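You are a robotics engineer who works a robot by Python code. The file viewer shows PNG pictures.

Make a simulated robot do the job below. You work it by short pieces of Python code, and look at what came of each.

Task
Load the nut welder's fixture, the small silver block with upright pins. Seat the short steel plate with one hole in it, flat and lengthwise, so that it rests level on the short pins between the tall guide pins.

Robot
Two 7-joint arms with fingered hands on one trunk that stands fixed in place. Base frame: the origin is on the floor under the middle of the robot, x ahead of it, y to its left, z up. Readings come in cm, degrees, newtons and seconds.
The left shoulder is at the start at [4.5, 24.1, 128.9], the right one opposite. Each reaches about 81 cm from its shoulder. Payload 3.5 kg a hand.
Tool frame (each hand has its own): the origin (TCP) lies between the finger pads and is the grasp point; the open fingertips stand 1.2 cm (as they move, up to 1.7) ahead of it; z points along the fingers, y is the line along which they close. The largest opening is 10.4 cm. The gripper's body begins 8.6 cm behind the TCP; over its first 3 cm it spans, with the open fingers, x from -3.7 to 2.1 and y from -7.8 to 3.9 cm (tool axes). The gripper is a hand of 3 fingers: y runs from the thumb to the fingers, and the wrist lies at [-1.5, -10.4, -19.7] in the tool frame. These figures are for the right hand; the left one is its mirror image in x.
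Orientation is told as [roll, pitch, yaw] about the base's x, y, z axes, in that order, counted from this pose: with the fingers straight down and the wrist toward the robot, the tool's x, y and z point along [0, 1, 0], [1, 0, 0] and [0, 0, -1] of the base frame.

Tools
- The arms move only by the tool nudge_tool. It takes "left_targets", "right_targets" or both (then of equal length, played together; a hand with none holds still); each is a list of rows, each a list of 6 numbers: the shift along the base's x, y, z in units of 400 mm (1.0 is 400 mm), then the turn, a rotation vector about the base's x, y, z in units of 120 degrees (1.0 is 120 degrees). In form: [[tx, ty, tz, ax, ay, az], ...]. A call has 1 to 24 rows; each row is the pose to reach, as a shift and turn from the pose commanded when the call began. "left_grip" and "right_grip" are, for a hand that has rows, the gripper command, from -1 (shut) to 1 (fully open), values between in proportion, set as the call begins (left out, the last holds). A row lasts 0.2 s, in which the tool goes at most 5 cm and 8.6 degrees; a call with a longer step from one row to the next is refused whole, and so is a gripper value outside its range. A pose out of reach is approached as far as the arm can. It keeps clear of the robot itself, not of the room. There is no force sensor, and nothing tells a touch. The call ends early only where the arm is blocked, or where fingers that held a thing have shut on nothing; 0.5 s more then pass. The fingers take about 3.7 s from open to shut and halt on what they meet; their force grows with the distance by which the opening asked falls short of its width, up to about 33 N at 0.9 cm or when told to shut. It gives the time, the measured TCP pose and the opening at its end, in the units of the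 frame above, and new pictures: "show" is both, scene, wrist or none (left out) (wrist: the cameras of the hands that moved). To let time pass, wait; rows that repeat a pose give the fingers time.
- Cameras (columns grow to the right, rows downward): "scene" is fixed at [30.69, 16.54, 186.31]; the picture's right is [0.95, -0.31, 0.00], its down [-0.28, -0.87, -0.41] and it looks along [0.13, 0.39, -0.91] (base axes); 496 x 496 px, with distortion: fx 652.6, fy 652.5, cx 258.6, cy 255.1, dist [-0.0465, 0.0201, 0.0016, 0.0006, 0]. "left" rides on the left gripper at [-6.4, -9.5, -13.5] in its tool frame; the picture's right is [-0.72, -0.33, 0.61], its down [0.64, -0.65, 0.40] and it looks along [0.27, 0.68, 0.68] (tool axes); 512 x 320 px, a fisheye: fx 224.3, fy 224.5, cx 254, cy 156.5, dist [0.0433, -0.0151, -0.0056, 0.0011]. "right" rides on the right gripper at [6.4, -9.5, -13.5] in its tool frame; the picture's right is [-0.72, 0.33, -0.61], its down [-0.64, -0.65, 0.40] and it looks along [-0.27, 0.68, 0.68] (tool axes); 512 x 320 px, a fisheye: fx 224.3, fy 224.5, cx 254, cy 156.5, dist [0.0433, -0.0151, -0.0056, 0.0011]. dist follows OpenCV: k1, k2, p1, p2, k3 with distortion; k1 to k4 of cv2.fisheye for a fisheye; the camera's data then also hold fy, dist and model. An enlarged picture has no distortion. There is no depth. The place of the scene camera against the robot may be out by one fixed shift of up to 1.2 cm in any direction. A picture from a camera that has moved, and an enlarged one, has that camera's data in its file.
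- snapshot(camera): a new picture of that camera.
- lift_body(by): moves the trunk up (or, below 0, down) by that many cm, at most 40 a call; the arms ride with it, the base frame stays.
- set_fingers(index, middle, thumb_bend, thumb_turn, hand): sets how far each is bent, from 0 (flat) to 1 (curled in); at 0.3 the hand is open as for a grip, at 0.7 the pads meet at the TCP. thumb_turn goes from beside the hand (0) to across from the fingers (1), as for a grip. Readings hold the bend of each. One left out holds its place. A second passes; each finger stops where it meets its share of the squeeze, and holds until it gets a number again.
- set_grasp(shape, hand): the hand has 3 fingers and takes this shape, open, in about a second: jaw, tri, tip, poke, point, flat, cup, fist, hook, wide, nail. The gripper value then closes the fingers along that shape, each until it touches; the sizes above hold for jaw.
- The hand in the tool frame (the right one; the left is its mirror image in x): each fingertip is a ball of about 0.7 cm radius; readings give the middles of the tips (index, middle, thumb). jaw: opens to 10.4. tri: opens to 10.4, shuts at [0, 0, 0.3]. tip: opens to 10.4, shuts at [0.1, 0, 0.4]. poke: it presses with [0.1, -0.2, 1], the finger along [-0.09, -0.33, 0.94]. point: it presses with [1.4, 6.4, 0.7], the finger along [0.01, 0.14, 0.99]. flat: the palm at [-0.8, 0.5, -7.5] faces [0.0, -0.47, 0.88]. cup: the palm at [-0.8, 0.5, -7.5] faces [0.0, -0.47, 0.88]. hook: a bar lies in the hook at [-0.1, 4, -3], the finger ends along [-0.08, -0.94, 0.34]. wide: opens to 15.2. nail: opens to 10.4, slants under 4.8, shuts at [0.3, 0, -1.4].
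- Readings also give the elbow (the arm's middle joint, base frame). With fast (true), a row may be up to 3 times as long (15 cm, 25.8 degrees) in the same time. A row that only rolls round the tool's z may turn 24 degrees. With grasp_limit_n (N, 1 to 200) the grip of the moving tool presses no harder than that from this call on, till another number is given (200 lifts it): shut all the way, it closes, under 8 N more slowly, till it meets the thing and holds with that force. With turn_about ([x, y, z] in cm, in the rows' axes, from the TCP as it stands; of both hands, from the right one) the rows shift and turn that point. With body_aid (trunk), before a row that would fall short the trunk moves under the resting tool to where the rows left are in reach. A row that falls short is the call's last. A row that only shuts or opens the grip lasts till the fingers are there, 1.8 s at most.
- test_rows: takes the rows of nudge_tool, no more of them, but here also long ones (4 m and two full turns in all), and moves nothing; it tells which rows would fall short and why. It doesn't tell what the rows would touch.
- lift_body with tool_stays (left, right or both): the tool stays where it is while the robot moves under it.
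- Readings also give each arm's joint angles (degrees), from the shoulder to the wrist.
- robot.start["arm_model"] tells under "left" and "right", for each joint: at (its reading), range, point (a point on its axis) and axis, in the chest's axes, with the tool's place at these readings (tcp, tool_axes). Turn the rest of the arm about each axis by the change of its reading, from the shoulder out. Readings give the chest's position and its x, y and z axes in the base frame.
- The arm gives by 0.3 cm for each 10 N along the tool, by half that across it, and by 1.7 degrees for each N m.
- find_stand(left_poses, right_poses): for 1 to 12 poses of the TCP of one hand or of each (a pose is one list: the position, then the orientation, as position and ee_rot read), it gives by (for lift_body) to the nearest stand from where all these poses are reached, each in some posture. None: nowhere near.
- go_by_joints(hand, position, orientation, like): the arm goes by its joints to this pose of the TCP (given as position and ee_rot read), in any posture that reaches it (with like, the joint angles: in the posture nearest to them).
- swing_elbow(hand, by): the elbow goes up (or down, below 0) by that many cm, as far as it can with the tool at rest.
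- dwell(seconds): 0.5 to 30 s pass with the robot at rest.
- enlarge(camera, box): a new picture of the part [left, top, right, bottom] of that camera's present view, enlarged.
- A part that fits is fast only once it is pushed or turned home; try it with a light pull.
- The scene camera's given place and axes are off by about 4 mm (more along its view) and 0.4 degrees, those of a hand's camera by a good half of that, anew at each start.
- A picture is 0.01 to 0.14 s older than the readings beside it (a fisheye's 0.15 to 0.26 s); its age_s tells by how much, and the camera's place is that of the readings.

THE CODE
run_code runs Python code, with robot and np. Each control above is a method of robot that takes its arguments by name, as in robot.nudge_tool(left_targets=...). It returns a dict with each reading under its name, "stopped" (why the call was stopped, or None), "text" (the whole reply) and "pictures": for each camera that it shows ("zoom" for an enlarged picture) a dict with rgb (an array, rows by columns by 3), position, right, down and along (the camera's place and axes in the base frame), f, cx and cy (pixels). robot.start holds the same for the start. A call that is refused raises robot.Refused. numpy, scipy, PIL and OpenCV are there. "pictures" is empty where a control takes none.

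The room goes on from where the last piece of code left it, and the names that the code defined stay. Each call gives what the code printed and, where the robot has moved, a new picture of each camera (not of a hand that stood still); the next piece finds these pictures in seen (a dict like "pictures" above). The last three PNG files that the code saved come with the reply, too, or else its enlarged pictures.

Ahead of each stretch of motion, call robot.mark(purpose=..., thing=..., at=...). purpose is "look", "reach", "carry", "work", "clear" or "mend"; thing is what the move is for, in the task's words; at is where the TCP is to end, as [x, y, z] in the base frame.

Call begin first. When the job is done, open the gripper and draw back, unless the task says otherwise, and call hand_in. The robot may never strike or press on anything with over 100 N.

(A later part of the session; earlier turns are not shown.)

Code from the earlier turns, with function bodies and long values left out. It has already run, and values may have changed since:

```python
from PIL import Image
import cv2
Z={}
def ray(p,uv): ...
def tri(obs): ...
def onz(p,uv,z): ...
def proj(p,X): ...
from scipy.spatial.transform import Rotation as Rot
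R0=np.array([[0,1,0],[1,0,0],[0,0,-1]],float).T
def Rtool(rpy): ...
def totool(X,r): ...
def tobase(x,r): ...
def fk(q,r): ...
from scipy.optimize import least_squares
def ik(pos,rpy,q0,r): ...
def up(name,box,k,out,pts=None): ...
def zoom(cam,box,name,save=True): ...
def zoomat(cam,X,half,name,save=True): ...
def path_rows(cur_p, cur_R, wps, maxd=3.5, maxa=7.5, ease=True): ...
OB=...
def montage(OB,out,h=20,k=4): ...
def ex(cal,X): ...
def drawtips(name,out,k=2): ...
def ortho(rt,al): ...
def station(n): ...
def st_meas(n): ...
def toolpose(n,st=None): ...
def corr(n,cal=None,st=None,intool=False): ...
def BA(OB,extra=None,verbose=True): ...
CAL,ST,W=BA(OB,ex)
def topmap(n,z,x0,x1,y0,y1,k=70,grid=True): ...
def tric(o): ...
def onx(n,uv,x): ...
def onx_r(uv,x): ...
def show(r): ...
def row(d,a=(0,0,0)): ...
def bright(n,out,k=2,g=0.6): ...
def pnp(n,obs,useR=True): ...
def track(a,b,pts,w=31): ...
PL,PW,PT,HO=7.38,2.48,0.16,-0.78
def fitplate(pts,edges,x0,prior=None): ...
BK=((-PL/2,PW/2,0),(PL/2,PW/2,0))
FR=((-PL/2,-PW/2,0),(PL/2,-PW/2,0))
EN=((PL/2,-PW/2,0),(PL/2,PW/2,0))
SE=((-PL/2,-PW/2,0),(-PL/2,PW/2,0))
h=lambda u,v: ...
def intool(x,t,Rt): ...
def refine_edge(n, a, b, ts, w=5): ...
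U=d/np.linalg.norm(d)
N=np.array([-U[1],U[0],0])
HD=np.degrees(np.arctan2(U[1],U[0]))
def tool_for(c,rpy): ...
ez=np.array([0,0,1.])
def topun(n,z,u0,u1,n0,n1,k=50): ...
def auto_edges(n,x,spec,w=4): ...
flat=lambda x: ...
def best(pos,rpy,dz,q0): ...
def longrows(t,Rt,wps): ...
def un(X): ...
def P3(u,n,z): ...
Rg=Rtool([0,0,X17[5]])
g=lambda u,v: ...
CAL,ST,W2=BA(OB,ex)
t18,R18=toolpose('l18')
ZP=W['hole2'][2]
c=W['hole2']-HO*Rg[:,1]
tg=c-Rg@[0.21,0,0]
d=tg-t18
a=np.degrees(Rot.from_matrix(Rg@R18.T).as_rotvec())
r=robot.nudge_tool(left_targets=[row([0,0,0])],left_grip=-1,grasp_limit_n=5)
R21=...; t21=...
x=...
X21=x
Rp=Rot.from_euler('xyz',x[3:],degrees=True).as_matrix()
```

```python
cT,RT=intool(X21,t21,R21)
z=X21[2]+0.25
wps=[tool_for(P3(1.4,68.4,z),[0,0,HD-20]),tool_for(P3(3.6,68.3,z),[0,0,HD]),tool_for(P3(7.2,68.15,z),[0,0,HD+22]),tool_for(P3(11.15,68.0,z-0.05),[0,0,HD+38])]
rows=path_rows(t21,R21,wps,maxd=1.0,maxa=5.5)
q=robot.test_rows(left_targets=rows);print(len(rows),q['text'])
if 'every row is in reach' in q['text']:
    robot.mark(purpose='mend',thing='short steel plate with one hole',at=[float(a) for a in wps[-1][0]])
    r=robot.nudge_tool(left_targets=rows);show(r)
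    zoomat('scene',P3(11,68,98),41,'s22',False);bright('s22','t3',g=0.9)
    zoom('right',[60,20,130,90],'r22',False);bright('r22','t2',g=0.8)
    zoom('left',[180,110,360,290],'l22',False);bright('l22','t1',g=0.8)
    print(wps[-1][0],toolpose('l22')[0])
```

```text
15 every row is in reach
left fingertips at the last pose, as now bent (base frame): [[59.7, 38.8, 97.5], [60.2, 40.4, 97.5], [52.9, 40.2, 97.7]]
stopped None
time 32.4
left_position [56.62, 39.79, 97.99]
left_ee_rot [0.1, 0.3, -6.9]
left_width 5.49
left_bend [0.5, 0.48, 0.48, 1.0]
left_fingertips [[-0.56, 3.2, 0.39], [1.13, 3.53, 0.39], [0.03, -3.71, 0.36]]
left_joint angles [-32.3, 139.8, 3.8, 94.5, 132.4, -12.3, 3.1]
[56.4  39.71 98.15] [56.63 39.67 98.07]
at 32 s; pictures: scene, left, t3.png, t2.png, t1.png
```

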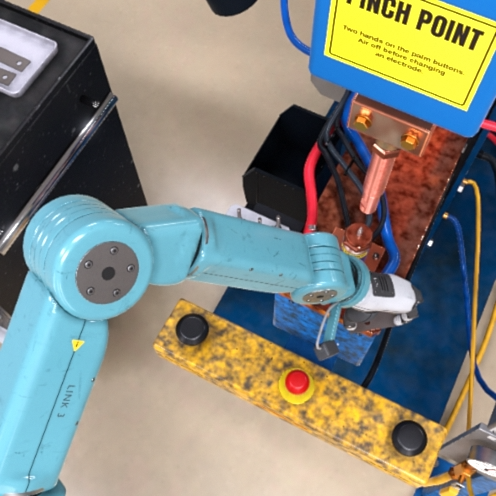

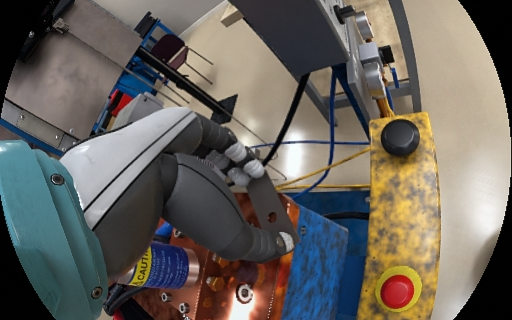

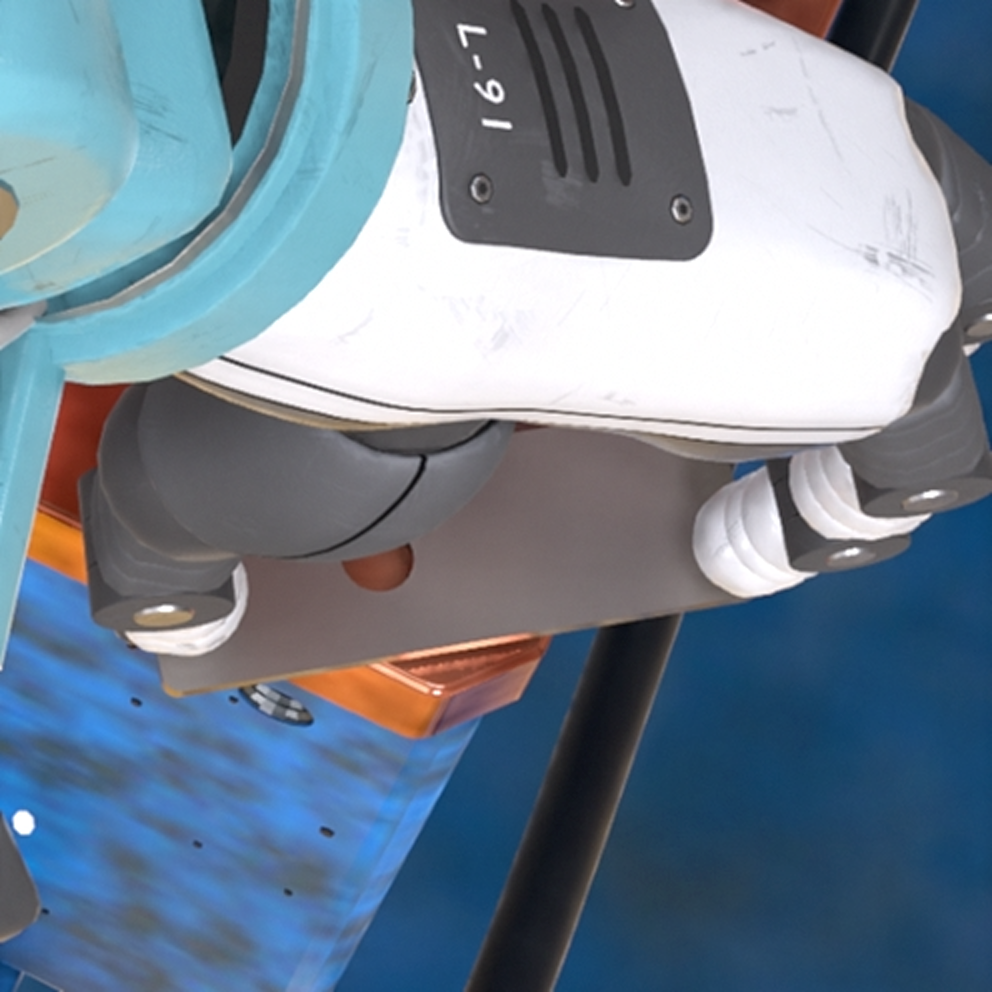

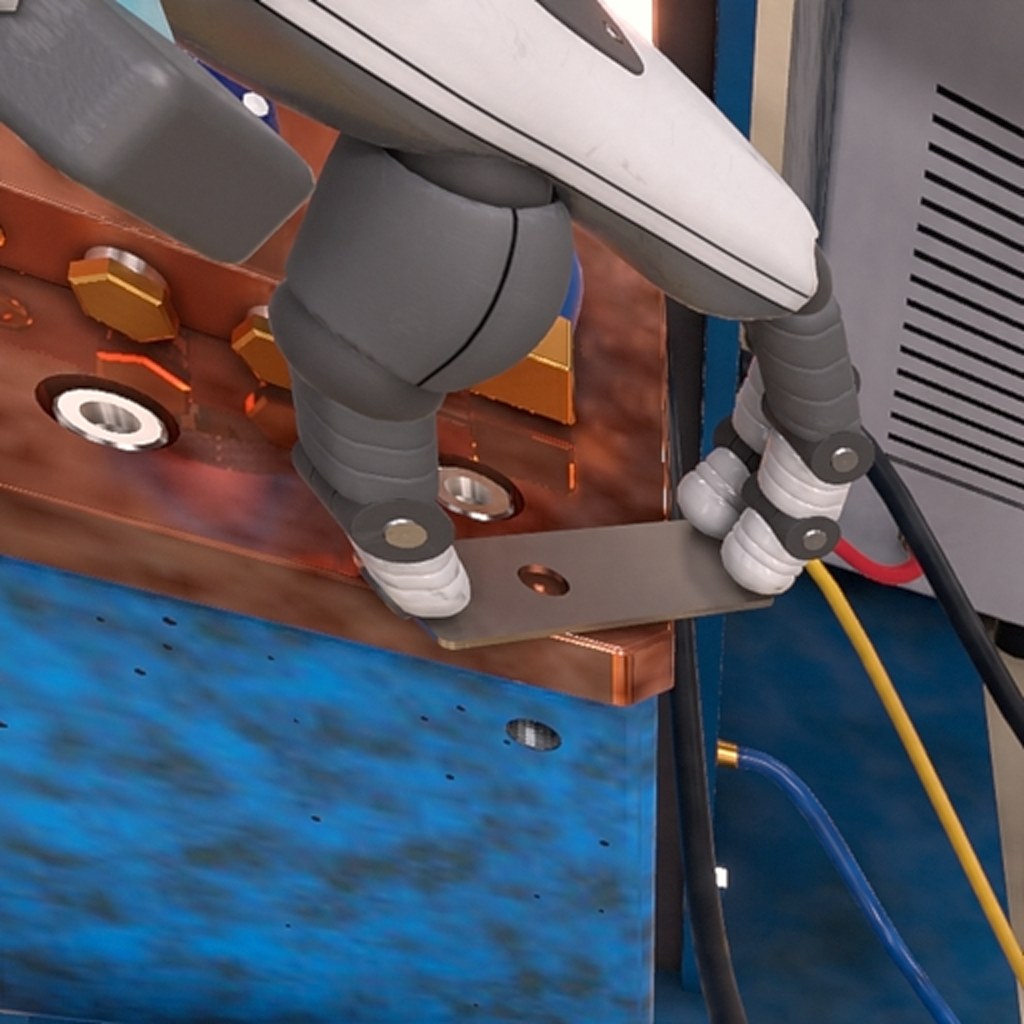

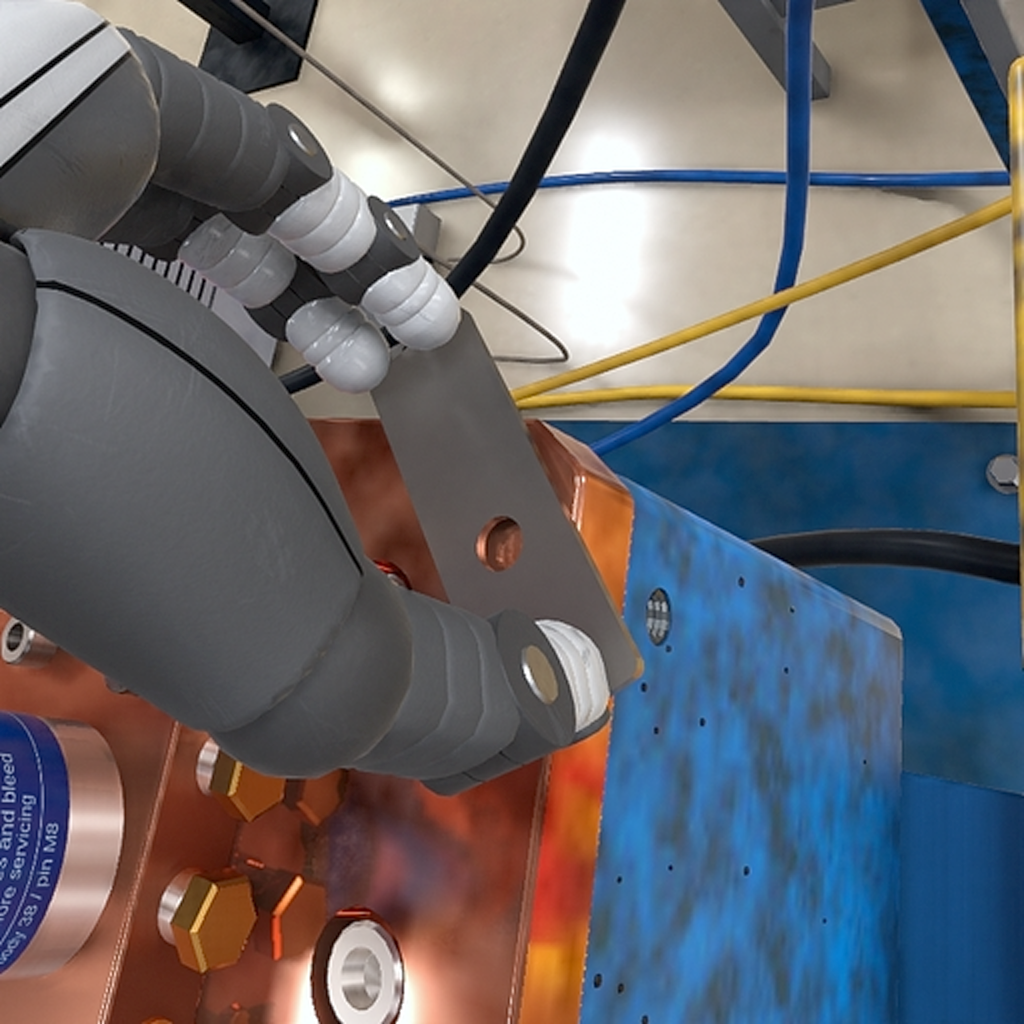

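```python
OB['hole3']=[('l22',h(499,543)),('r22',h(543,579)),('s22',h(378,558))]
OB['boltM']+=[('l22',h(361,973)),('r22',h(110,417))]
OB['boltR']+=[('r22',h(463,490))]
OB['bolt_blk2']+=[('l22',h(15,636))]
OB['iPIP22']=[('l22',h(302,139)),('s22',h(932,499)),('r22',h(844,459))]
OB['iDIP22']=[('l22',h(397,226)),('s22',h(852,556)),('r22',h(816,538))]
OB['tIP22']=[('l22',h(541,675)),('s22',h(163,618)),('r22',h(405,534))]
CAL,ST,W2=BA(OB,ex);W.update(W2)
t22,R22=toolpose('l22');print(t22,Rot.from_matrix(R22@R0.T).as_euler('xyz',degrees=True),r['left_elbow'])
ZP=W['hole2'][2]
x=np.r_[W['hole3']-HO*R22[:,1],0,0,-7.5]
for w in (5,2.5):
    ED=auto_edges('l22',x,[(FR,[.1,.3,.8,.9]),(BK,[.4,.5,.6,.8])],w/2)+auto_edges('s22',x,[(FR,[.1,.3,.7,.9]),(SE,[.12])],w)+auto_edges('r22',x,[(FR,[.1,.3,.7,.9]),(BK,[.4,.6,.8,.9])],w/2)
    x=fitplate([(corr(n),(HO,0,0),uv,0.7) for n,uv in OB['hole3']],ED,x)
X22=x;Rp=Rot.from_euler('xyz',x[3:],degrees=True).as_matrix();print(un(x[:3]),ZP,intool(x,t22,R22)[0])
for t in r['left_fingertips']:
    X=t22+R22@np.array(t);print(Rp.T@(X-x[:3]),un(X))
for uv in [(282,232),(281,198)]: print('corner',un(onz(corr('l17_corner'),uv,ZP-PT)))
print(un(onz(corr('s17_corner'),(400,220),ZP-PT-0.05)),un(onz(corr('s17_corner'),(140,339),ZP-PT-0.05)))
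for c in [(4.25,0.85,0),(4.25,-0.85,0),(-4.35,-0.25,0)]:print(un(x[:3]+Rp@c))
```

```text
chi2 2961.3677305652764 {'left': array([-0.22,  0.01,  0.16,  0.24,  0.44, -0.74]), 'right': array([-0.45, -0.02,  0.57, -0.14, -0.13,  0.59]), 'scene': array([ 0.77, -0.81,  0.29, -0.39, -0.02, -0.17])} [0.04 0.04 0.06 0.09 0.08 0.1  0.1  0.1  0.1  0.11 0.1  0.1  0.28 0.27
 0.19 0.17 0.17 0.11]
['left', '31.95', '48.76', '129.97'] [ 0.11  0.08 -0.02  0.08 -0.09  0.  ]
['left', '32.04', '48.58', '120.07'] [ 0.13  0.03  0.03  0.04 -0.09 -0.01]
['left', '48.34', '49.82', '102.24'] [-0.15 -0.23  0.26 -0.08 -0.03 -0.02]
['left', '48.76', '46.8', '96.06'] [-0.02 -0.3   0.55  0.11 -0.15  0.05]
['left', '49.37', '46.72', '98.78'] [-0.12 -0.16  0.21  0.09 -0.05  0.03]
['left', '49.58', '42.87', '103.44'] [-0.24  0.1   0.03  0.    0.06  0.03]
['left', '51.83', '43.85', '99.04'] [-0.03 -0.19  0.41 -0.01 -0.1   0.07]
['left', '52.02', '44.46', '96.64'] [-0.12  0.08  0.2  -0.02  0.03  0.02]
['left', '56.62', '39.79', '97.99'] [ 0.33  0.51 -1.43 -0.4   0.28 -0.12]
['right', '40.2', '7.23', '117.1'] [ 0.09 -0.02  0.08  0.01 -0.1  -0.03]
['right', '40.22', '7.25', '126.91'] [ 0.04 -0.06  0.11 -0.14 -0.2   0.23]
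['right', '40.25', '7.27', '116.97'] [ 0.    0.16 -0.52  0.14  0.33 -0.37]
['right', '40.26', '7.25', '116.97'] [-0.05 -0.01  0.08  0.1  -0.04 -0.01]
['right', '40.26', '7.26', '116.97'] [ 0.01  0.01  0.01  0.01 -0.01 -0.  ]
hole [52.27 44.25 97.27] [0.04 0.04 0.07] [0.04, 0.03, 0.05, 0.03, 0.03, 0.03, 0.02]
boltL [49.67 50.79 96.94] [0.04 0.05 0.07] [0.02, 0.03, 0.03, 0.03, 0.11]
bolt_blk [53.03 50.91 99.45] [0.04 0.05 0.07] [0.0, 0.02, 0.02, 0.02, 0.06, 0.01, 0.02, 0.06, 0.04, 0.07]
bolt_blk2 [57.65 46.28 99.63] [0.04 0.05 0.07] [0.1, 0.05, 0.07, 0.02, 0.14, 0.02, 0.18, 0.08, 0.11, 0.55]
lowpin [ 56.24  49.3  109.4 ] [0.05 0.06 0.07] [0.1, 0.13, 0.14, 0.03, 0.14, 0.04, 0.07]
A [ 39.15  59.19 102.45] [0.06 0.06 0.09] [0.02, 0.01]
B [ 42.61  60.44 102.45] [0.06 0.06 0.09] [0.04, 0.02]
C [ 45.02  58.06 102.46] [0.06 0.06 0.09] [0.03, 0.02, 0.02]
D [ 47.72  57.54 102.46] [0.06 0.06 0.09] [0.04, 0.01, 0.01]
E [ 42.79  55.59 102.46] [0.05 0.05 0.09] [0.01, 0.01, 0.01]
s1 [ 40.7   59.91 100.46] [0.07 0.08 0.14] [0.03, 0.0, 0.01]
w1 [42.96 58.83 98.76] [0.06 0.06 0.09] [0.02, 0.01, 0.01]
red [41.28 57.14 98.76] [0.05 0.06 0.09] [0.03, 0.0, 0.02]
w2 [46.47 55.46 98.77] [0.05 0.05 0.09] [0.04, 0.01, 0.02, 0.02]
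g [45.3  53.74 98.77] [0.05 0.05 0.09] [0.04, 0.01, 0.01, 0.01]
dot [45.09 52.48 98.25] [0.04 0.05 0.08] [0.07, 0.01, 0.02, 0.04]
boltR [56.46 42.96 96.43] [0.05 0.05 0.08] [0.06, 0.08, 0.15, 0.0, 0.29]
boltM [52.05 45.66 96.54] [0.04 0.05 0.07] [0.17, 0.21, 0.05, 0.18, 0.36, 0.13]
sock [52.86 49.14 97.94] [0.04 0.05 0.07] [0.03, 0.07, 0.05, 0.01, 0.02, 0.05, 0.02]
bolt_rear [55.06 53.04 99.54] [0.05 0.05 0.07] [0.02, 0.06, 0.06, 0.02, 0.02]
hole2 [49.15 47.43 97.14] [0.04 0.05 0.07] [0.01, 0.06, 0.04, 0.03]
iPIP18 [ 49.5   41.64 102.91] [0.04 0.05 0.07] [0.01, 0.03, 0.02]
iDIP18 [ 49.81  41.43 100.47] [0.04 0.05 0.07] [0.02, 0.04, 0.04]
tIP18 [ 46.3   50.9  100.93] [0.05 0.05 0.09] [0.0, 0.02]
hole3 [55.57 40.33 96.3 ] [0.06 0.06 0.1 ] [0.07, 0.07, 0.13]
iPIP22 [ 61.04  38.12 100.23] [0.07 0.05 0.08] [0.07, 0.13, 0.15]
iDIP22 [60.63 38.31 97.81] [0.07 0.05 0.09] [0.1, 0.09, 0.19]
tIP22 [52.21 39.65 99.2 ] [0.05 0.06 0.1 ] [0.03, 0.07, 0.02]
[56.96 40.18 96.64] [-0.3  0.6 -7. ] [24.24, 43.18, 134.63]
plate [56.4  40.19 96.29  1.33  0.11 -7.86] sd [0.02 0.01 0.03 0.83 0.87 0.4 ] rms 1.7099087820088053
plate [56.4  40.2  96.27  2.41  0.7  -7.75] sd [0.02 0.01 0.03 0.86 0.86 0.4 ] rms 1.6091650414074241
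[11.22 68.34 96.27] 97.1421022665316 [-0.05 -0.56  0.37]
[ 3.76 -0.46  0.01] [14.48 70.27 96.22]
[ 4.07  1.24 -0.07] [13.7 71.8 96.2]
[-3.15  0.04  0.  ] [ 8.69 66.46 96.31]
corner [12.01 66.33 96.98]
corner [13.06 67.32 96.98]
[12.96 72.35 96.93] [ 8.21 66.16 96.93]
[14.08 71.6  96.25]
[15.11 70.25 96.18]
[ 7.92 65.5  96.31]
at 32 s; pictures: none, as the robot has not moved
```

```python
OB['bolt_blk2']=[o for o in OB['bolt_blk2'] if o[0]!='l22']
CAL,ST,W2=BA(OB,ex);W.update(W2)
t22,R22=toolpose('l22');print(t22,Rot.from_matrix(R22@R0.T).as_euler('xyz',degrees=True),r['left_elbow'])
ZP=W['hole2'][2]
x=np.r_[W['hole3']-HO*R22[:,1],0,0,-7.5]
for w in (5,2.5):
    ED=auto_edges('l22',x,[(FR,[.1,.3,.8,.9]),(BK,[.4,.5,.6,.8])],w/2)+auto_edges('s22',x,[(FR,[.1,.3,.7,.9]),(SE,[.12])],w)+auto_edges('r22',x,[(FR,[.1,.3,.7,.9]),(BK,[.4,.6,.8,.9])],w/2)
    x=fitplate([(corr(n),(HO,0,0),uv,0.7) for n,uv in OB['hole3']],ED,x)
X22=x;Rp=Rot.from_euler('xyz',x[3:],degrees=True).as_matrix();print(un(x[:3]),ZP,intool(x,t22,R22)[0])
for t in r['left_fingertips']:
    X=t22+R22@np.array(t);print(Rp.T@(X-x[:3]),un(X))
for uv in [(282,232),(281,198)]: print('corner',un(onz(corr('l17_corner'),uv,ZP-PT)))
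print(un(onz(corr('s17_corner'),(400,220),ZP-PT-0.05)),un(onz(corr('s17_corner'),(140,339),ZP-PT-0.05)))
for c in [(4.25,0.85,0),(4.25,-0.85,0),(-4.35,-0.25,0)]:print(un(x[:3]+Rp@c))
```

```text
chi2 136.66920107479262 {'left': array([ 0.02, -0.08,  0.04,  0.12, -0.08, -0.2 ]), 'right': array([0.11, 0.2 , 0.06, 0.02, 0.17, 0.24]), 'scene': array([ 0.77, -0.4 , -0.78, -0.09, -0.04, -0.01])} [0.04 0.04 0.06 0.09 0.08 0.1  0.1  0.1  0.1  0.11 0.1  0.1  0.28 0.28
 0.2  0.16 0.17 0.12]
['left', '31.95', '48.76', '129.97'] [ 0.   -0.02 -0.02 -0.02  0.02 -0.04]
['left', '32.04', '48.58', '120.07'] [ 0.03 -0.   -0.06  0.04  0.06 -0.06]
['left', '48.34', '49.82', '102.24'] [-0.01 -0.03 -0.04  0.01 -0.01 -0.01]
['left', '48.76', '46.8', '96.06'] [ 0.1  -0.03  0.24 -0.01 -0.08  0.08]
['left', '49.37', '46.72', '98.78'] [-0.03  0.02  0.01 -0.1   0.01  0.1 ]
['left', '49.58', '42.87', '103.44'] [-0.1   0.09 -0.12  0.01  0.03 -0.02]
['left', '51.83', '43.85', '99.04'] [ 0.06 -0.02  0.04  0.   -0.    0.  ]
['left', '52.02', '44.46', '96.64'] [-0.01  0.08 -0.08  0.    0.04 -0.02]
['left', '56.62', '39.79', '97.99'] [-0.04 -0.01  0.03  0.01  0.02  0.03]
['right', '40.2', '7.23', '117.1'] [ 0.06 -0.06 -0.04 -0.04 -0.   -0.06]
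['right', '40.22', '7.25', '126.91'] [ 0.   -0.01  0.03 -0.02 -0.04  0.06]
['right', '40.25', '7.27', '116.97'] [ 0.   -0.01  0.01 -0.   -0.   -0.02]
['right', '40.26', '7.25', '116.97'] [-0.07 -0.04 -0.03  0.07 -0.03 -0.07]
['right', '40.26', '7.26', '116.97'] [-0.01  0.03  0.02  0.02 -0.    0.02]
hole [52.4  44.36 96.8 ] [0.04 0.04 0.07] [0.0, 0.03, 0.01, 0.04, 0.0, 0.03, 0.01]
boltL [49.77 51.   96.54] [0.04 0.05 0.07] [0.01, 0.02, 0.01, 0.02, 0.06]
bolt_blk [53.21 51.12 99.06] [0.04 0.05 0.07] [0.0, 0.01, 0.01, 0.02, 0.03, 0.0, 0.01, 0.04, 0.01, 0.06]
bolt_blk2 [57.87 46.44 99.06] [0.04 0.05 0.07] [0.04, 0.01, 0.0, 0.01, 0.01, 0.02, 0.02, 0.01, 0.02]
lowpin [ 56.54  49.49 109.12] [0.05 0.06 0.07] [0.04, 0.03, 0.05, 0.04, 0.04, 0.02, 0.02]
A [ 39.14  59.46 102.26] [0.06 0.06 0.09] [0.02, 0.01]
B [ 42.64  60.72 102.26] [0.06 0.06 0.09] [0.01, 0.01]
C [ 45.07  58.3  102.26] [0.06 0.06 0.09] [0.01, 0.02, 0.02]
D [ 47.8   57.76 102.26] [0.06 0.06 0.09] [0.02, 0.01, 0.01]
E [ 42.8   55.8  102.26] [0.06 0.05 0.09] [0.02, 0.01, 0.01]
s1 [ 40.69  60.17 100.31] [0.07 0.08 0.14] [0.02, 0.0, 0.01]
w1 [43.   59.13 98.51] [0.06 0.06 0.09] [0.01, 0.01, 0.0]
red [41.29 57.41 98.51] [0.05 0.06 0.09] [0.02, 0.01, 0.02]
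w2 [46.51 55.69 98.52] [0.05 0.05 0.09] [0.01, 0.0, 0.02, 0.01]
g [45.33 53.95 98.52] [0.05 0.05 0.09] [0.01, 0.0, 0.0, 0.0]
dot [45.17 52.73 97.9 ] [0.04 0.05 0.08] [0.03, 0.03, 0.01, 0.01]
boltR [56.58 42.98 96.36] [0.05 0.05 0.08] [0.05, 0.0, 0.01, 0.0, 0.04]
boltM [52.1  45.84 96.5 ] [0.04 0.05 0.07] [0.03, 0.03, 0.04, 0.01, 0.02, 0.03]
sock [53.01 49.32 97.57] [0.04 0.05 0.07] [0.01, 0.01, 0.03, 0.01, 0.0, 0.02, 0.06]
bolt_rear [55.24 53.24 99.25] [0.05 0.05 0.07] [0.02, 0.04, 0.02, 0.02, 0.02]
hole2 [49.26 47.57 96.8 ] [0.04 0.05 0.07] [0.01, 0.04, 0.02, 0.0]
iPIP18 [ 49.59  41.67 102.64] [0.04 0.05 0.07] [0.0, 0.04, 0.02]
iDIP18 [ 49.92  41.45 100.16] [0.04 0.05 0.07] [0.03, 0.06, 0.06]
tIP18 [ 46.36  51.08 100.59] [0.05 0.05 0.09] [0.0, 0.0]
hole3 [55.57 40.04 96.98] [0.06 0.06 0.11] [0.0, 0.01, 0.02]
iPIP22 [ 60.65  37.5  101.6 ] [0.07 0.06 0.09] [0.01, 0.01, 0.03]
iDIP22 [60.36 37.76 99.06] [0.07 0.06 0.09] [0.02, 0.03, 0.04]
tIP22 [52.15 39.38 99.77] [0.05 0.06 0.1 ] [0.01, 0.03, 0.01]
[56.6  39.66 98.1 ] [ 0.13  0.38 -6.84] [24.24, 43.18, 134.63]
plate [56.32 39.89 97.01  1.93  1.14 -7.61] sd [0.02 0.01 0.03 0.86 0.87 0.41] rms 0.6790820506530233
plate [56.31 39.88 97.02  2.19  0.54 -8.07] sd [0.02 0.01 0.03 0.86 0.88 0.42] rms 0.5913806417439696
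[11.38 68.06 97.02] 96.7968014174863 [ 0.18 -0.3   1.08]
[ 3.51 -0.64  0.72] [14.59 69.66 97.69]
[3.81 1.06 0.66] [13.8  71.19 97.69]
[-3.41 -0.2   0.72] [ 8.81 65.83 97.77]
corner [11.93 66.46 96.64]
corner [12.97 67.44 96.64]
[13.13 72.52 96.59] [ 8.29 66.25 96.59]
[14.26 71.3  97.02]
[15.28 69.95 96.95]
[ 8.06 65.24 97.05]
at 32 s; pictures: none, as the robot has not moved
```

```python
ax=Rp[:,0]*[1,1,0]
robot.mark(purpose='mend',thing='short steel plate with one hole',at=[float(a) for a in t22-0.1*U-0.3*ax-1.05*ez])
r=robot.nudge_tool(left_targets=[row(-0.1*U-0.2*ez)])
r=robot.nudge_tool(left_targets=[row([0,0,0])],left_grip=2*8.4/10.4-1);show(r)
zoom('right',[60,20,130,90],'r23',False)
if r['left_width']>8.1:
    r=robot.nudge_tool(left_targets=[row(-0.25*ax-0.3*ez,[0,0,-0.5]),row(-0.3*ax-0.85*ez,[0,0,-0.8])]);show(r)
zoomat('scene',P3(11,68,98),45,'s24',False);bright('s24','t3',g=0.9)
zoom('right',[60,20,130,90],'r24',False);bright('r24','t2',g=0.8)
zoom('left',[180,110,360,290],'l24',False);bright('l24','t1',g=0.8)
```

```text
stopped None
time 33.8
left_position [56.68, 39.81, 97.87]
left_ee_rot [0.2, 0.5, -7.1]
left_width 8.67
left_bend [0.37, 0.38, 0.37, 0.98]
left_fingertips [[-0.64, 4.99, 0.37], [1.08, 4.9, 0.35], [-0.04, -5.1, 0.28]]
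left_joint angles [-32.7, 138.9, 4.6, 94.3, 129.3, -12.7, 5.2]
stopped None
time 34.7
left_position [56.17, 39.85, 96.85]
left_ee_rot [0.1, 0.3, -7.5]
left_width 8.61
left_bend [0.38, 0.38, 0.37, 0.98]
left_fingertips [[-0.59, 4.87, 0.39], [1.08, 4.9, 0.35], [-0.04, -5.1, 0.28]]
left_joint angles [-33.3, 138.5, 4.1, 95.1, 128.5, -11.3, 5.2]
at 35 s; pictures: scene, left, t3.png, t2.png, t1.png
```

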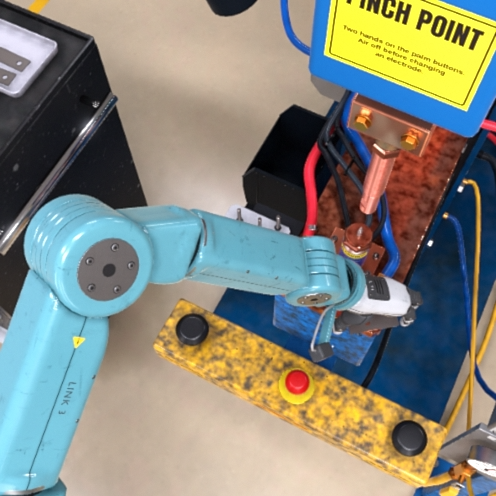

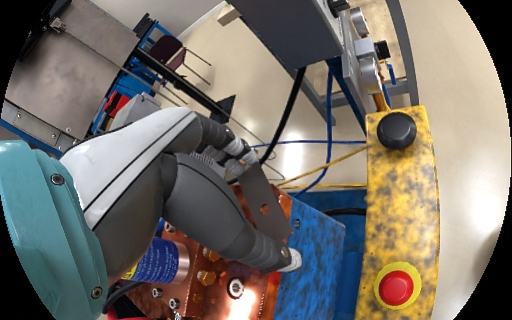

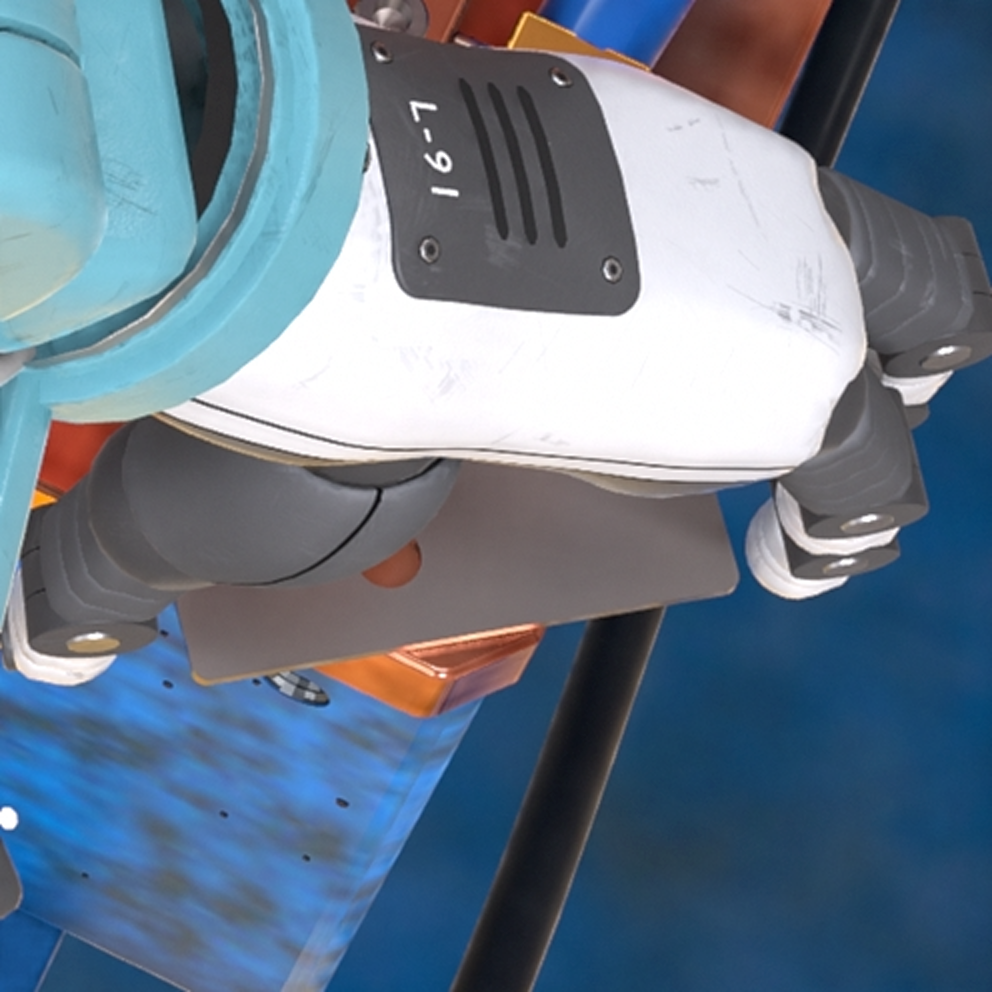

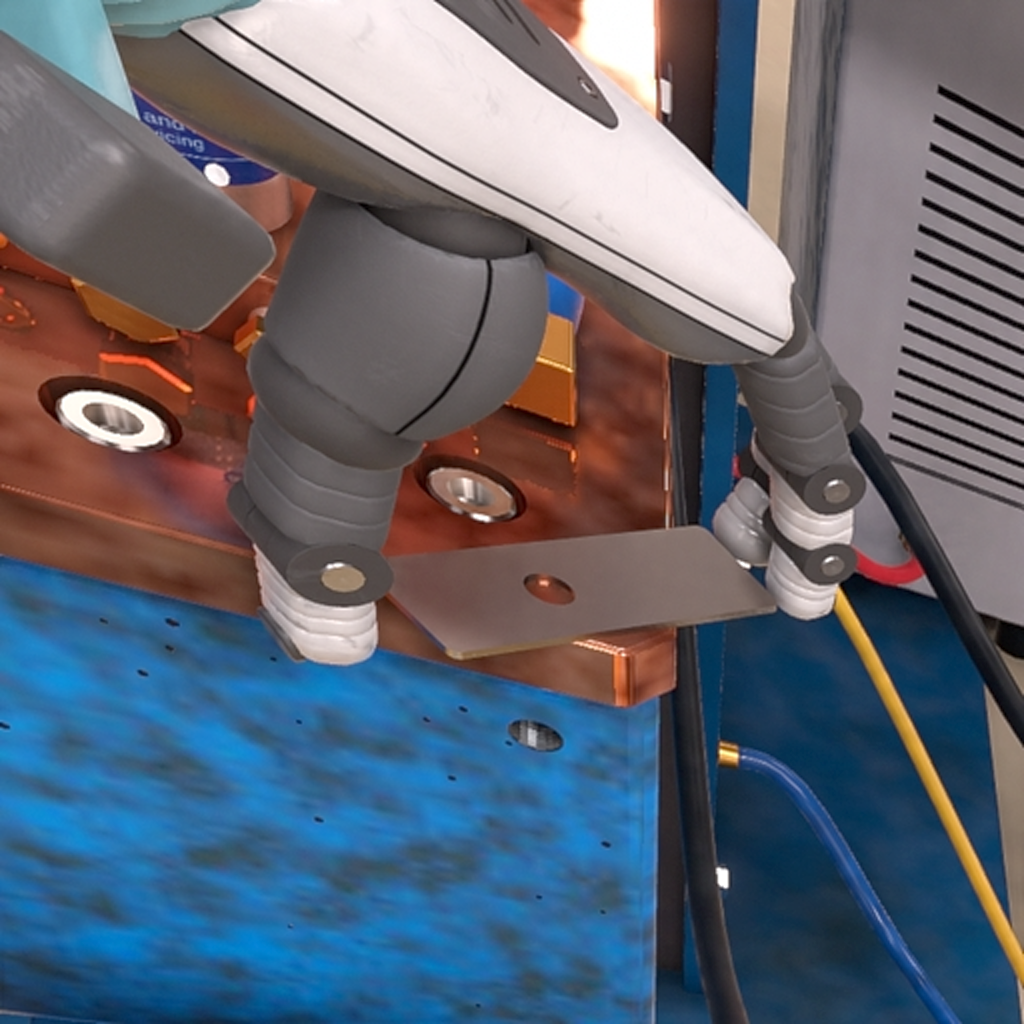

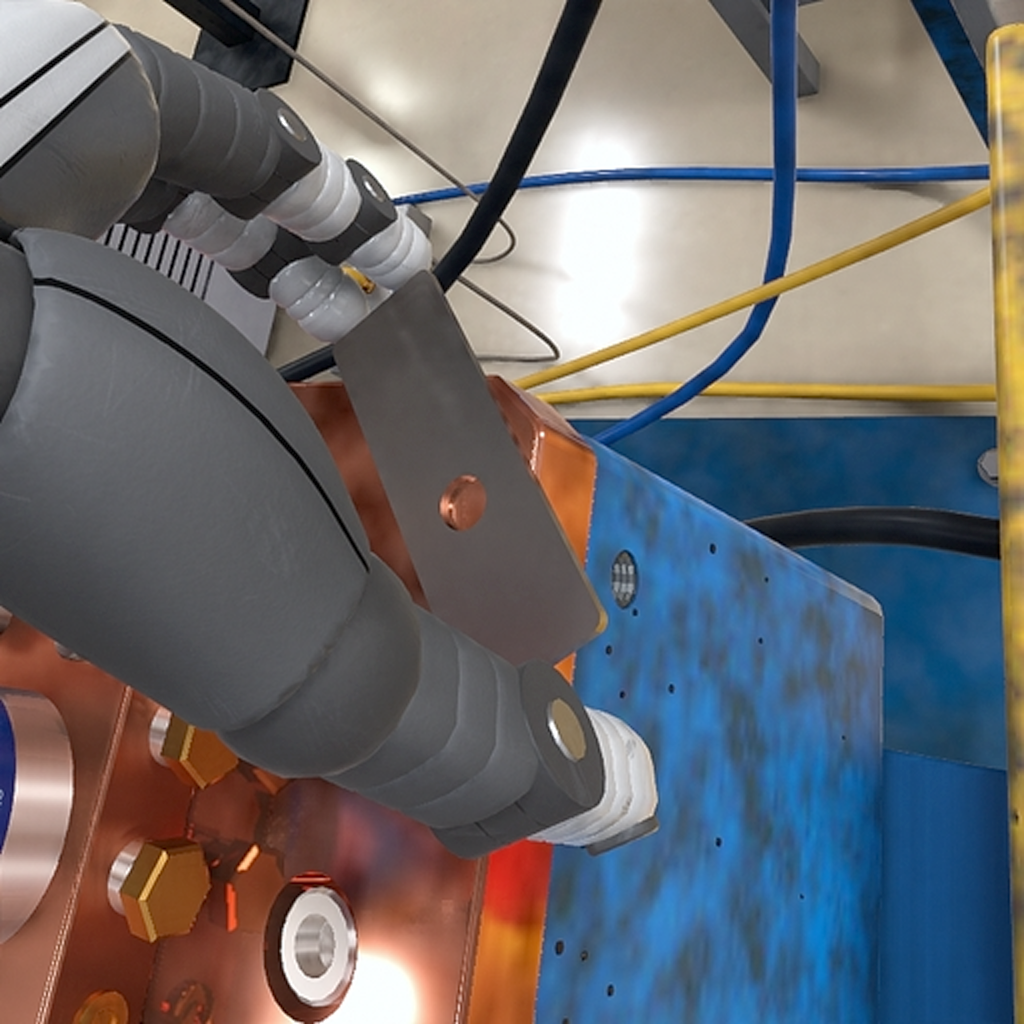

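```python
def pnp2(n,obs,pairs=(),sr=0.12):
    # tool pose from landmarks (obs) and from points seen by the left camera and by others (pairs)
    t0,R0_=toolpose(n,{});X0=[tric(o)[0] for o in pairs]
    def f(x):
        Rt=Rot.from_rotvec(np.radians(x[3:6])).as_matrix()@R0_;res=[]
        for m,X,uv in obs: res+=list(proj(corr(m,intool=True),Rt.T@(X-t0-x[:3]))-uv)
        for o,X in zip(pairs,x[6:].reshape(-1,3)):
            for m,uv in o:
                res+=list((proj(corr(m,intool=True),Rt.T@(X-t0-x[:3])) if Z[m]['cam']=='left' else proj(corr(m),X))-uv)
        return np.r_[res,x[3:6]/sr,x[:3]/0.15]
    s=least_squares(f,np.r_[np.zeros(6),np.ravel(X0)]);ST[station(n)]=s.x[:6]
    print('pnp',t0+s.x[:3],s.x[:6],s.fun[:-6]);return (*toolpose(n),s.x[6:].reshape(-1,3))
pnp('r24',[('r24',W['boltM'],h(113,419)),('r24',W['boltR'],h(470,491))])
HH=[('l24',h(463,502)),('r24',h(548,588)),('s24',h(390,558))]
t24,R24,Xs=pnp2('l24',[('l24',W['boltM'],h(313,946))],[HH,[('l24',h(292,123)),('s24',h(866,522)),('r24',h(836,491))],[('l24',h(373,186)),('s24',h(845,566)),('r24',h(832,566))],[('l24',h(568,729)),('s24',h(94,643)),('r24',h(343,578))]])
x=np.r_[Xs[0]-HO*R24[:,1],0,0,-6.5]
for w in (5,2.5):
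    ED=auto_edges('l24',x,[(FR,[.1,.3,.8,.9]),(BK,[.4,.5,.6,.9])],w/2)+auto_edges('s24',x,[(FR,[.1,.3,.7,.9]),(SE,[.2,.4]),(EN,[.2,.5])],w)+auto_edges('r24',x,[(BK,[.4,.6,.8,.9])],w/2)
    x=fitplate([(corr(n),(HO,0,0),uv,0.7) for n,uv in HH],ED,x,flat)
X24=x;Rp=Rot.from_euler('xyz',x[3:],degrees=True).as_matrix();print(un(x[:3]),ZP,intool(x,t24,R24)[0],Rot.from_matrix(R24@R0.T).as_euler('xyz',degrees=True))
for t in r['left_fingertips']:
    X=t24+R24@np.array(t);print(Rp.T@(X-x[:3]),un(X))
for c in [(4.25,0.85,0),(4.25,-0.85,0),(-4.35,-0.25,0)]:print(un(x[:3]+Rp@c))
```

```text
pnp [ 40.22   7.29 117.  ] [-0.04  0.06  0.01  0.02  0.02  0.01] [ 0.22 -0.72 -0.35  0.78]
pnp [56.21 39.82 96.98] [ 0.01  0.02  0.02 -0.    0.04  0.02] [ 0.19  0.64  0.12 -0.08  1.22 -0.16 -0.88 -0.42 -0.13  0.11  0.02  0.11
  0.06 -0.    0.52 -0.06 -0.11 -0.23  0.27 -0.38 -0.5  -0.48 -1.51 -0.16
  0.94  0.25]
plate [56.35 39.86 96.84  0.03 -0.03 -7.21] sd [0.01 0.01 0.03 0.1  0.1  0.23] rms 1.0632104257732602
plate [56.36 39.86 96.83  0.02 -0.02 -7.39] sd [0.01 0.01 0.03 0.1  0.1  0.23] rms 0.8378619817178788
[11.42 68.08 96.83] 96.7968014174863 [0.06 0.15 0.15] [ 0.13  0.41 -7.45]
[ 4.72 -0.65 -0.27] [15.55 70.46 96.56]
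[ 4.75  1.02 -0.23] [14.56 71.8  96.6 ]
[-5.25 -0.09 -0.09] [ 7.34 64.79 96.74]
[14.26 71.36 96.83]
[15.3  70.01 96.83]
[ 8.14 65.22 96.83]
at 35 s; pictures: none, as the robot has not moved
```

```python
d=R24@np.array([-0.18,0.15,0])
robot.mark(purpose='mend',thing='short steel plate with one hole',at=[float(a) for a in t24+d])
r=robot.nudge_tool(left_targets=[row(d),row(d),row(d),row(d),row(d),row(d)],left_grip=-1,grasp_limit_n=10);show(r)
zoomat('scene',P3(11,68,98),45,'s25',False);bright('s25','t3',g=0.9)
zoom('right',[60,20,130,90],'r25',False);bright('r25','t2',g=0.8)
zoom('left',[180,110,360,290],'l25',False);bright('l25','t1',g=0.8)
```

```text
stopped None
time 36.3
left_position [56.53, 39.64, 96.85]
left_ee_rot [0.1, 0.3, -7.4]
left_width 6.46
left_bend [0.45, 0.47, 0.44, 1.0]
left_fingertips [[-0.57, 3.95, 0.43], [1.05, 3.81, 0.28], [-0.03, -3.97, 0.36]]
left_joint angles [-33.7, 138.8, 4.4, 94.9, 128.6, -11.3, 5.4]
at 36 s; pictures: scene, left, t3.png, t2.png, t1.png
```

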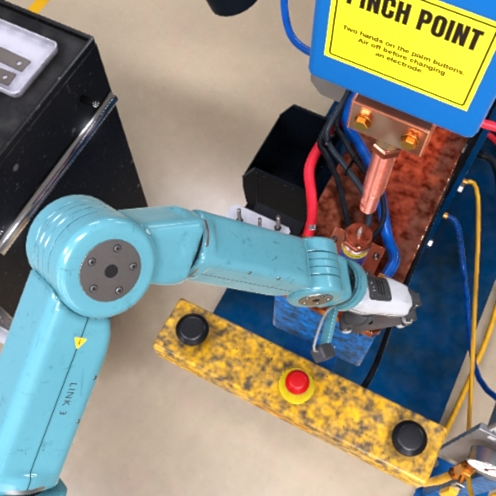

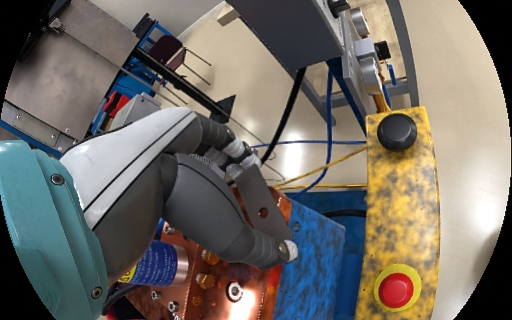

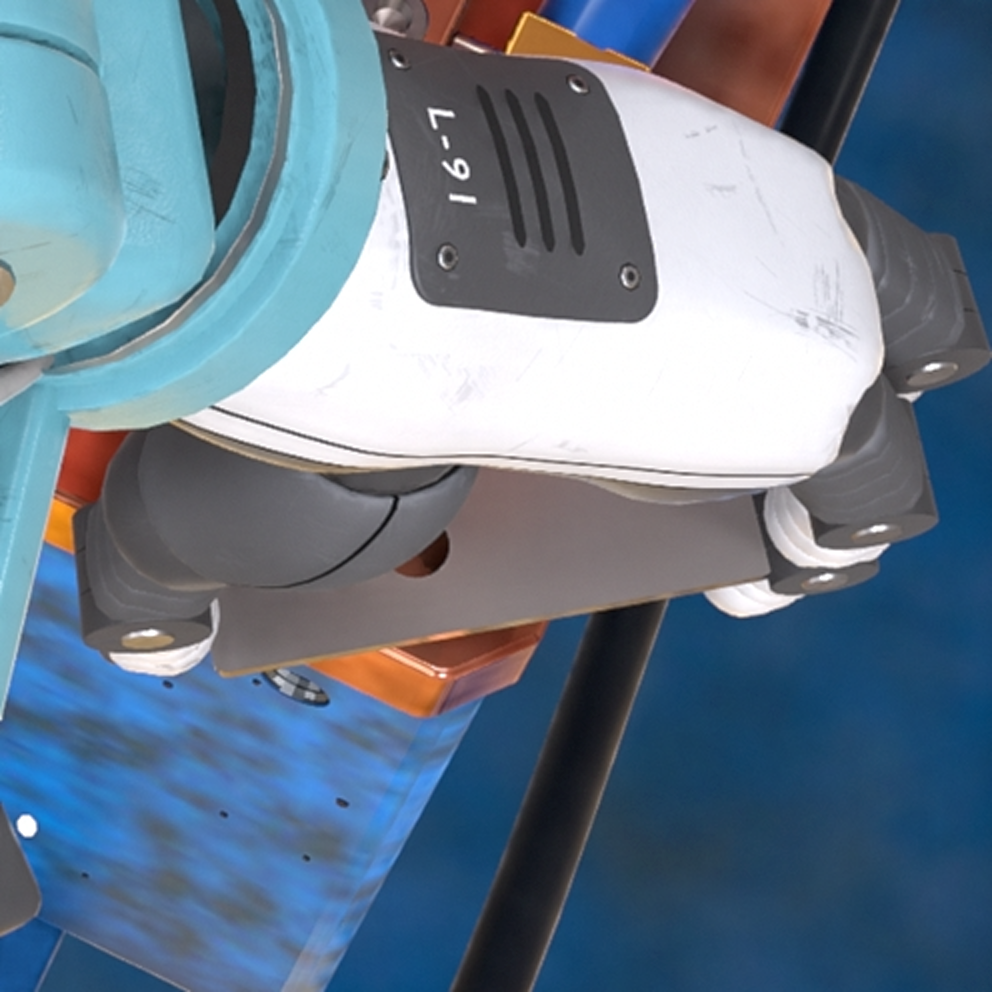

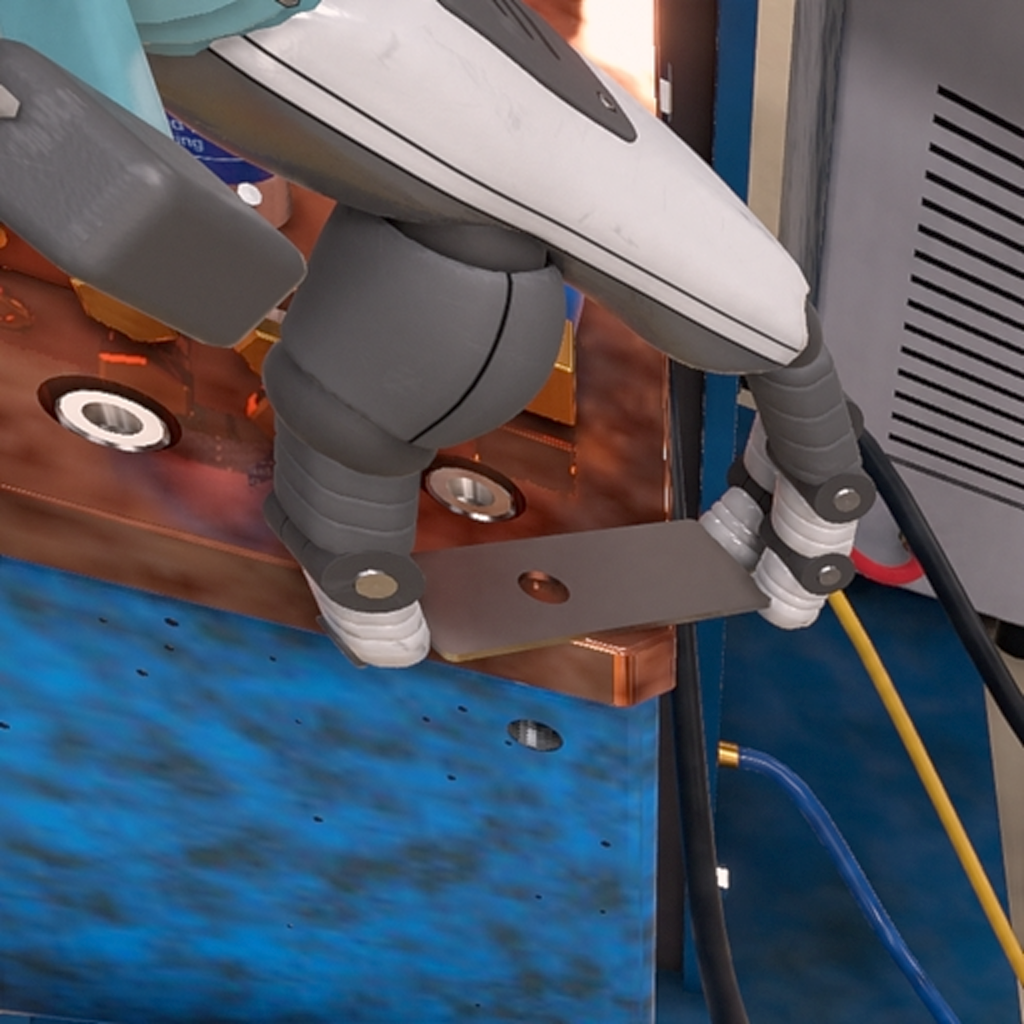

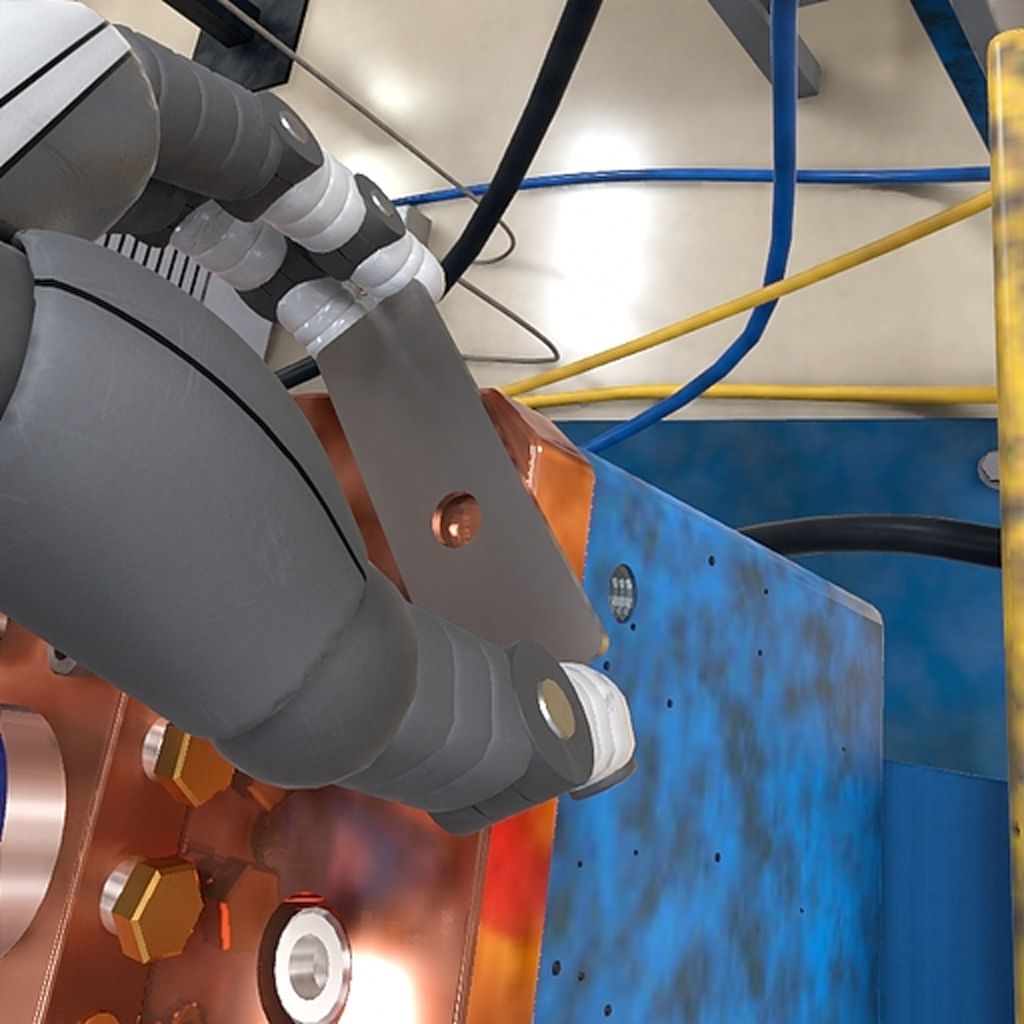

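```python
t25,R25=t24+d,R24
Rm=Rtool([0,0,HD+14])
wps=[(t25+1.5*ez,R25),(P3(9,68.2,t25[2]+2.1),Rtool([0,0,HD+33])),(P3(1.5,68.7,t25[2]+3.0),Rm)]
rows=path_rows(t25,R25,wps,maxd=1.4,maxa=5)
q=robot.test_rows(left_targets=rows);print(len(rows),q['text']);print(np.array(rows)[:4,:3]*40)
if 'every row is in reach' in q['text']:
    robot.mark(purpose='carry',thing='short steel plate with one hole',at=[float(a) for a in wps[-1][0]])
    r=robot.nudge_tool(left_targets=rows);show(r)
    zoomat('scene',P3(1.5,68.7,100.5),45,'s26',False);bright('s26','t3',g=0.9)
    zoomat('right',[49.5,47,98],25,'r26',False);up('r26',[80,310,330,490],4,'t2')
    zoom('left',[180,110,360,290],'l26',False);bright('l26','t1',g=0.8)
    print(wps[-1][0],toolpose('l26')[0])
```

```text
11 every row is in reach
left fingertips at the last pose, as now bent (base frame): [[52.8, 44.8, 99.5], [53.6, 46.3, 99.6], [46.4, 49.4, 99.6]]
[[ 0.    0.    0.83]
 [-0.    0.    1.53]
 [-0.48  0.62  1.84]
 [-1.42  1.82  2.06]]
stopped stopped in row 3 (left hand): the held thing left the tool; the commanded pose is now the measured one
time 37.2
left_position [55.87, 40.15, 98.68]
left_ee_rot [0.1, 0.3, -8.5]
left_width 3.65
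left_bend [0.58, 0.54, 0.58, 1.0]
left_fingertips [[-0.52, 2.34, 0.47], [1.13, 2.81, 0.32], [0.07, -2.25, 0.36]]
left_joint angles [-30.2, 136.3, 5.1, 95.4, 127.8, -15.0, 3.4]
[49.81 47.34 99.98] [55.97 40.05 98.77]
at 39 s; pictures: scene, left, t3.png, t2.png, t1.png
```

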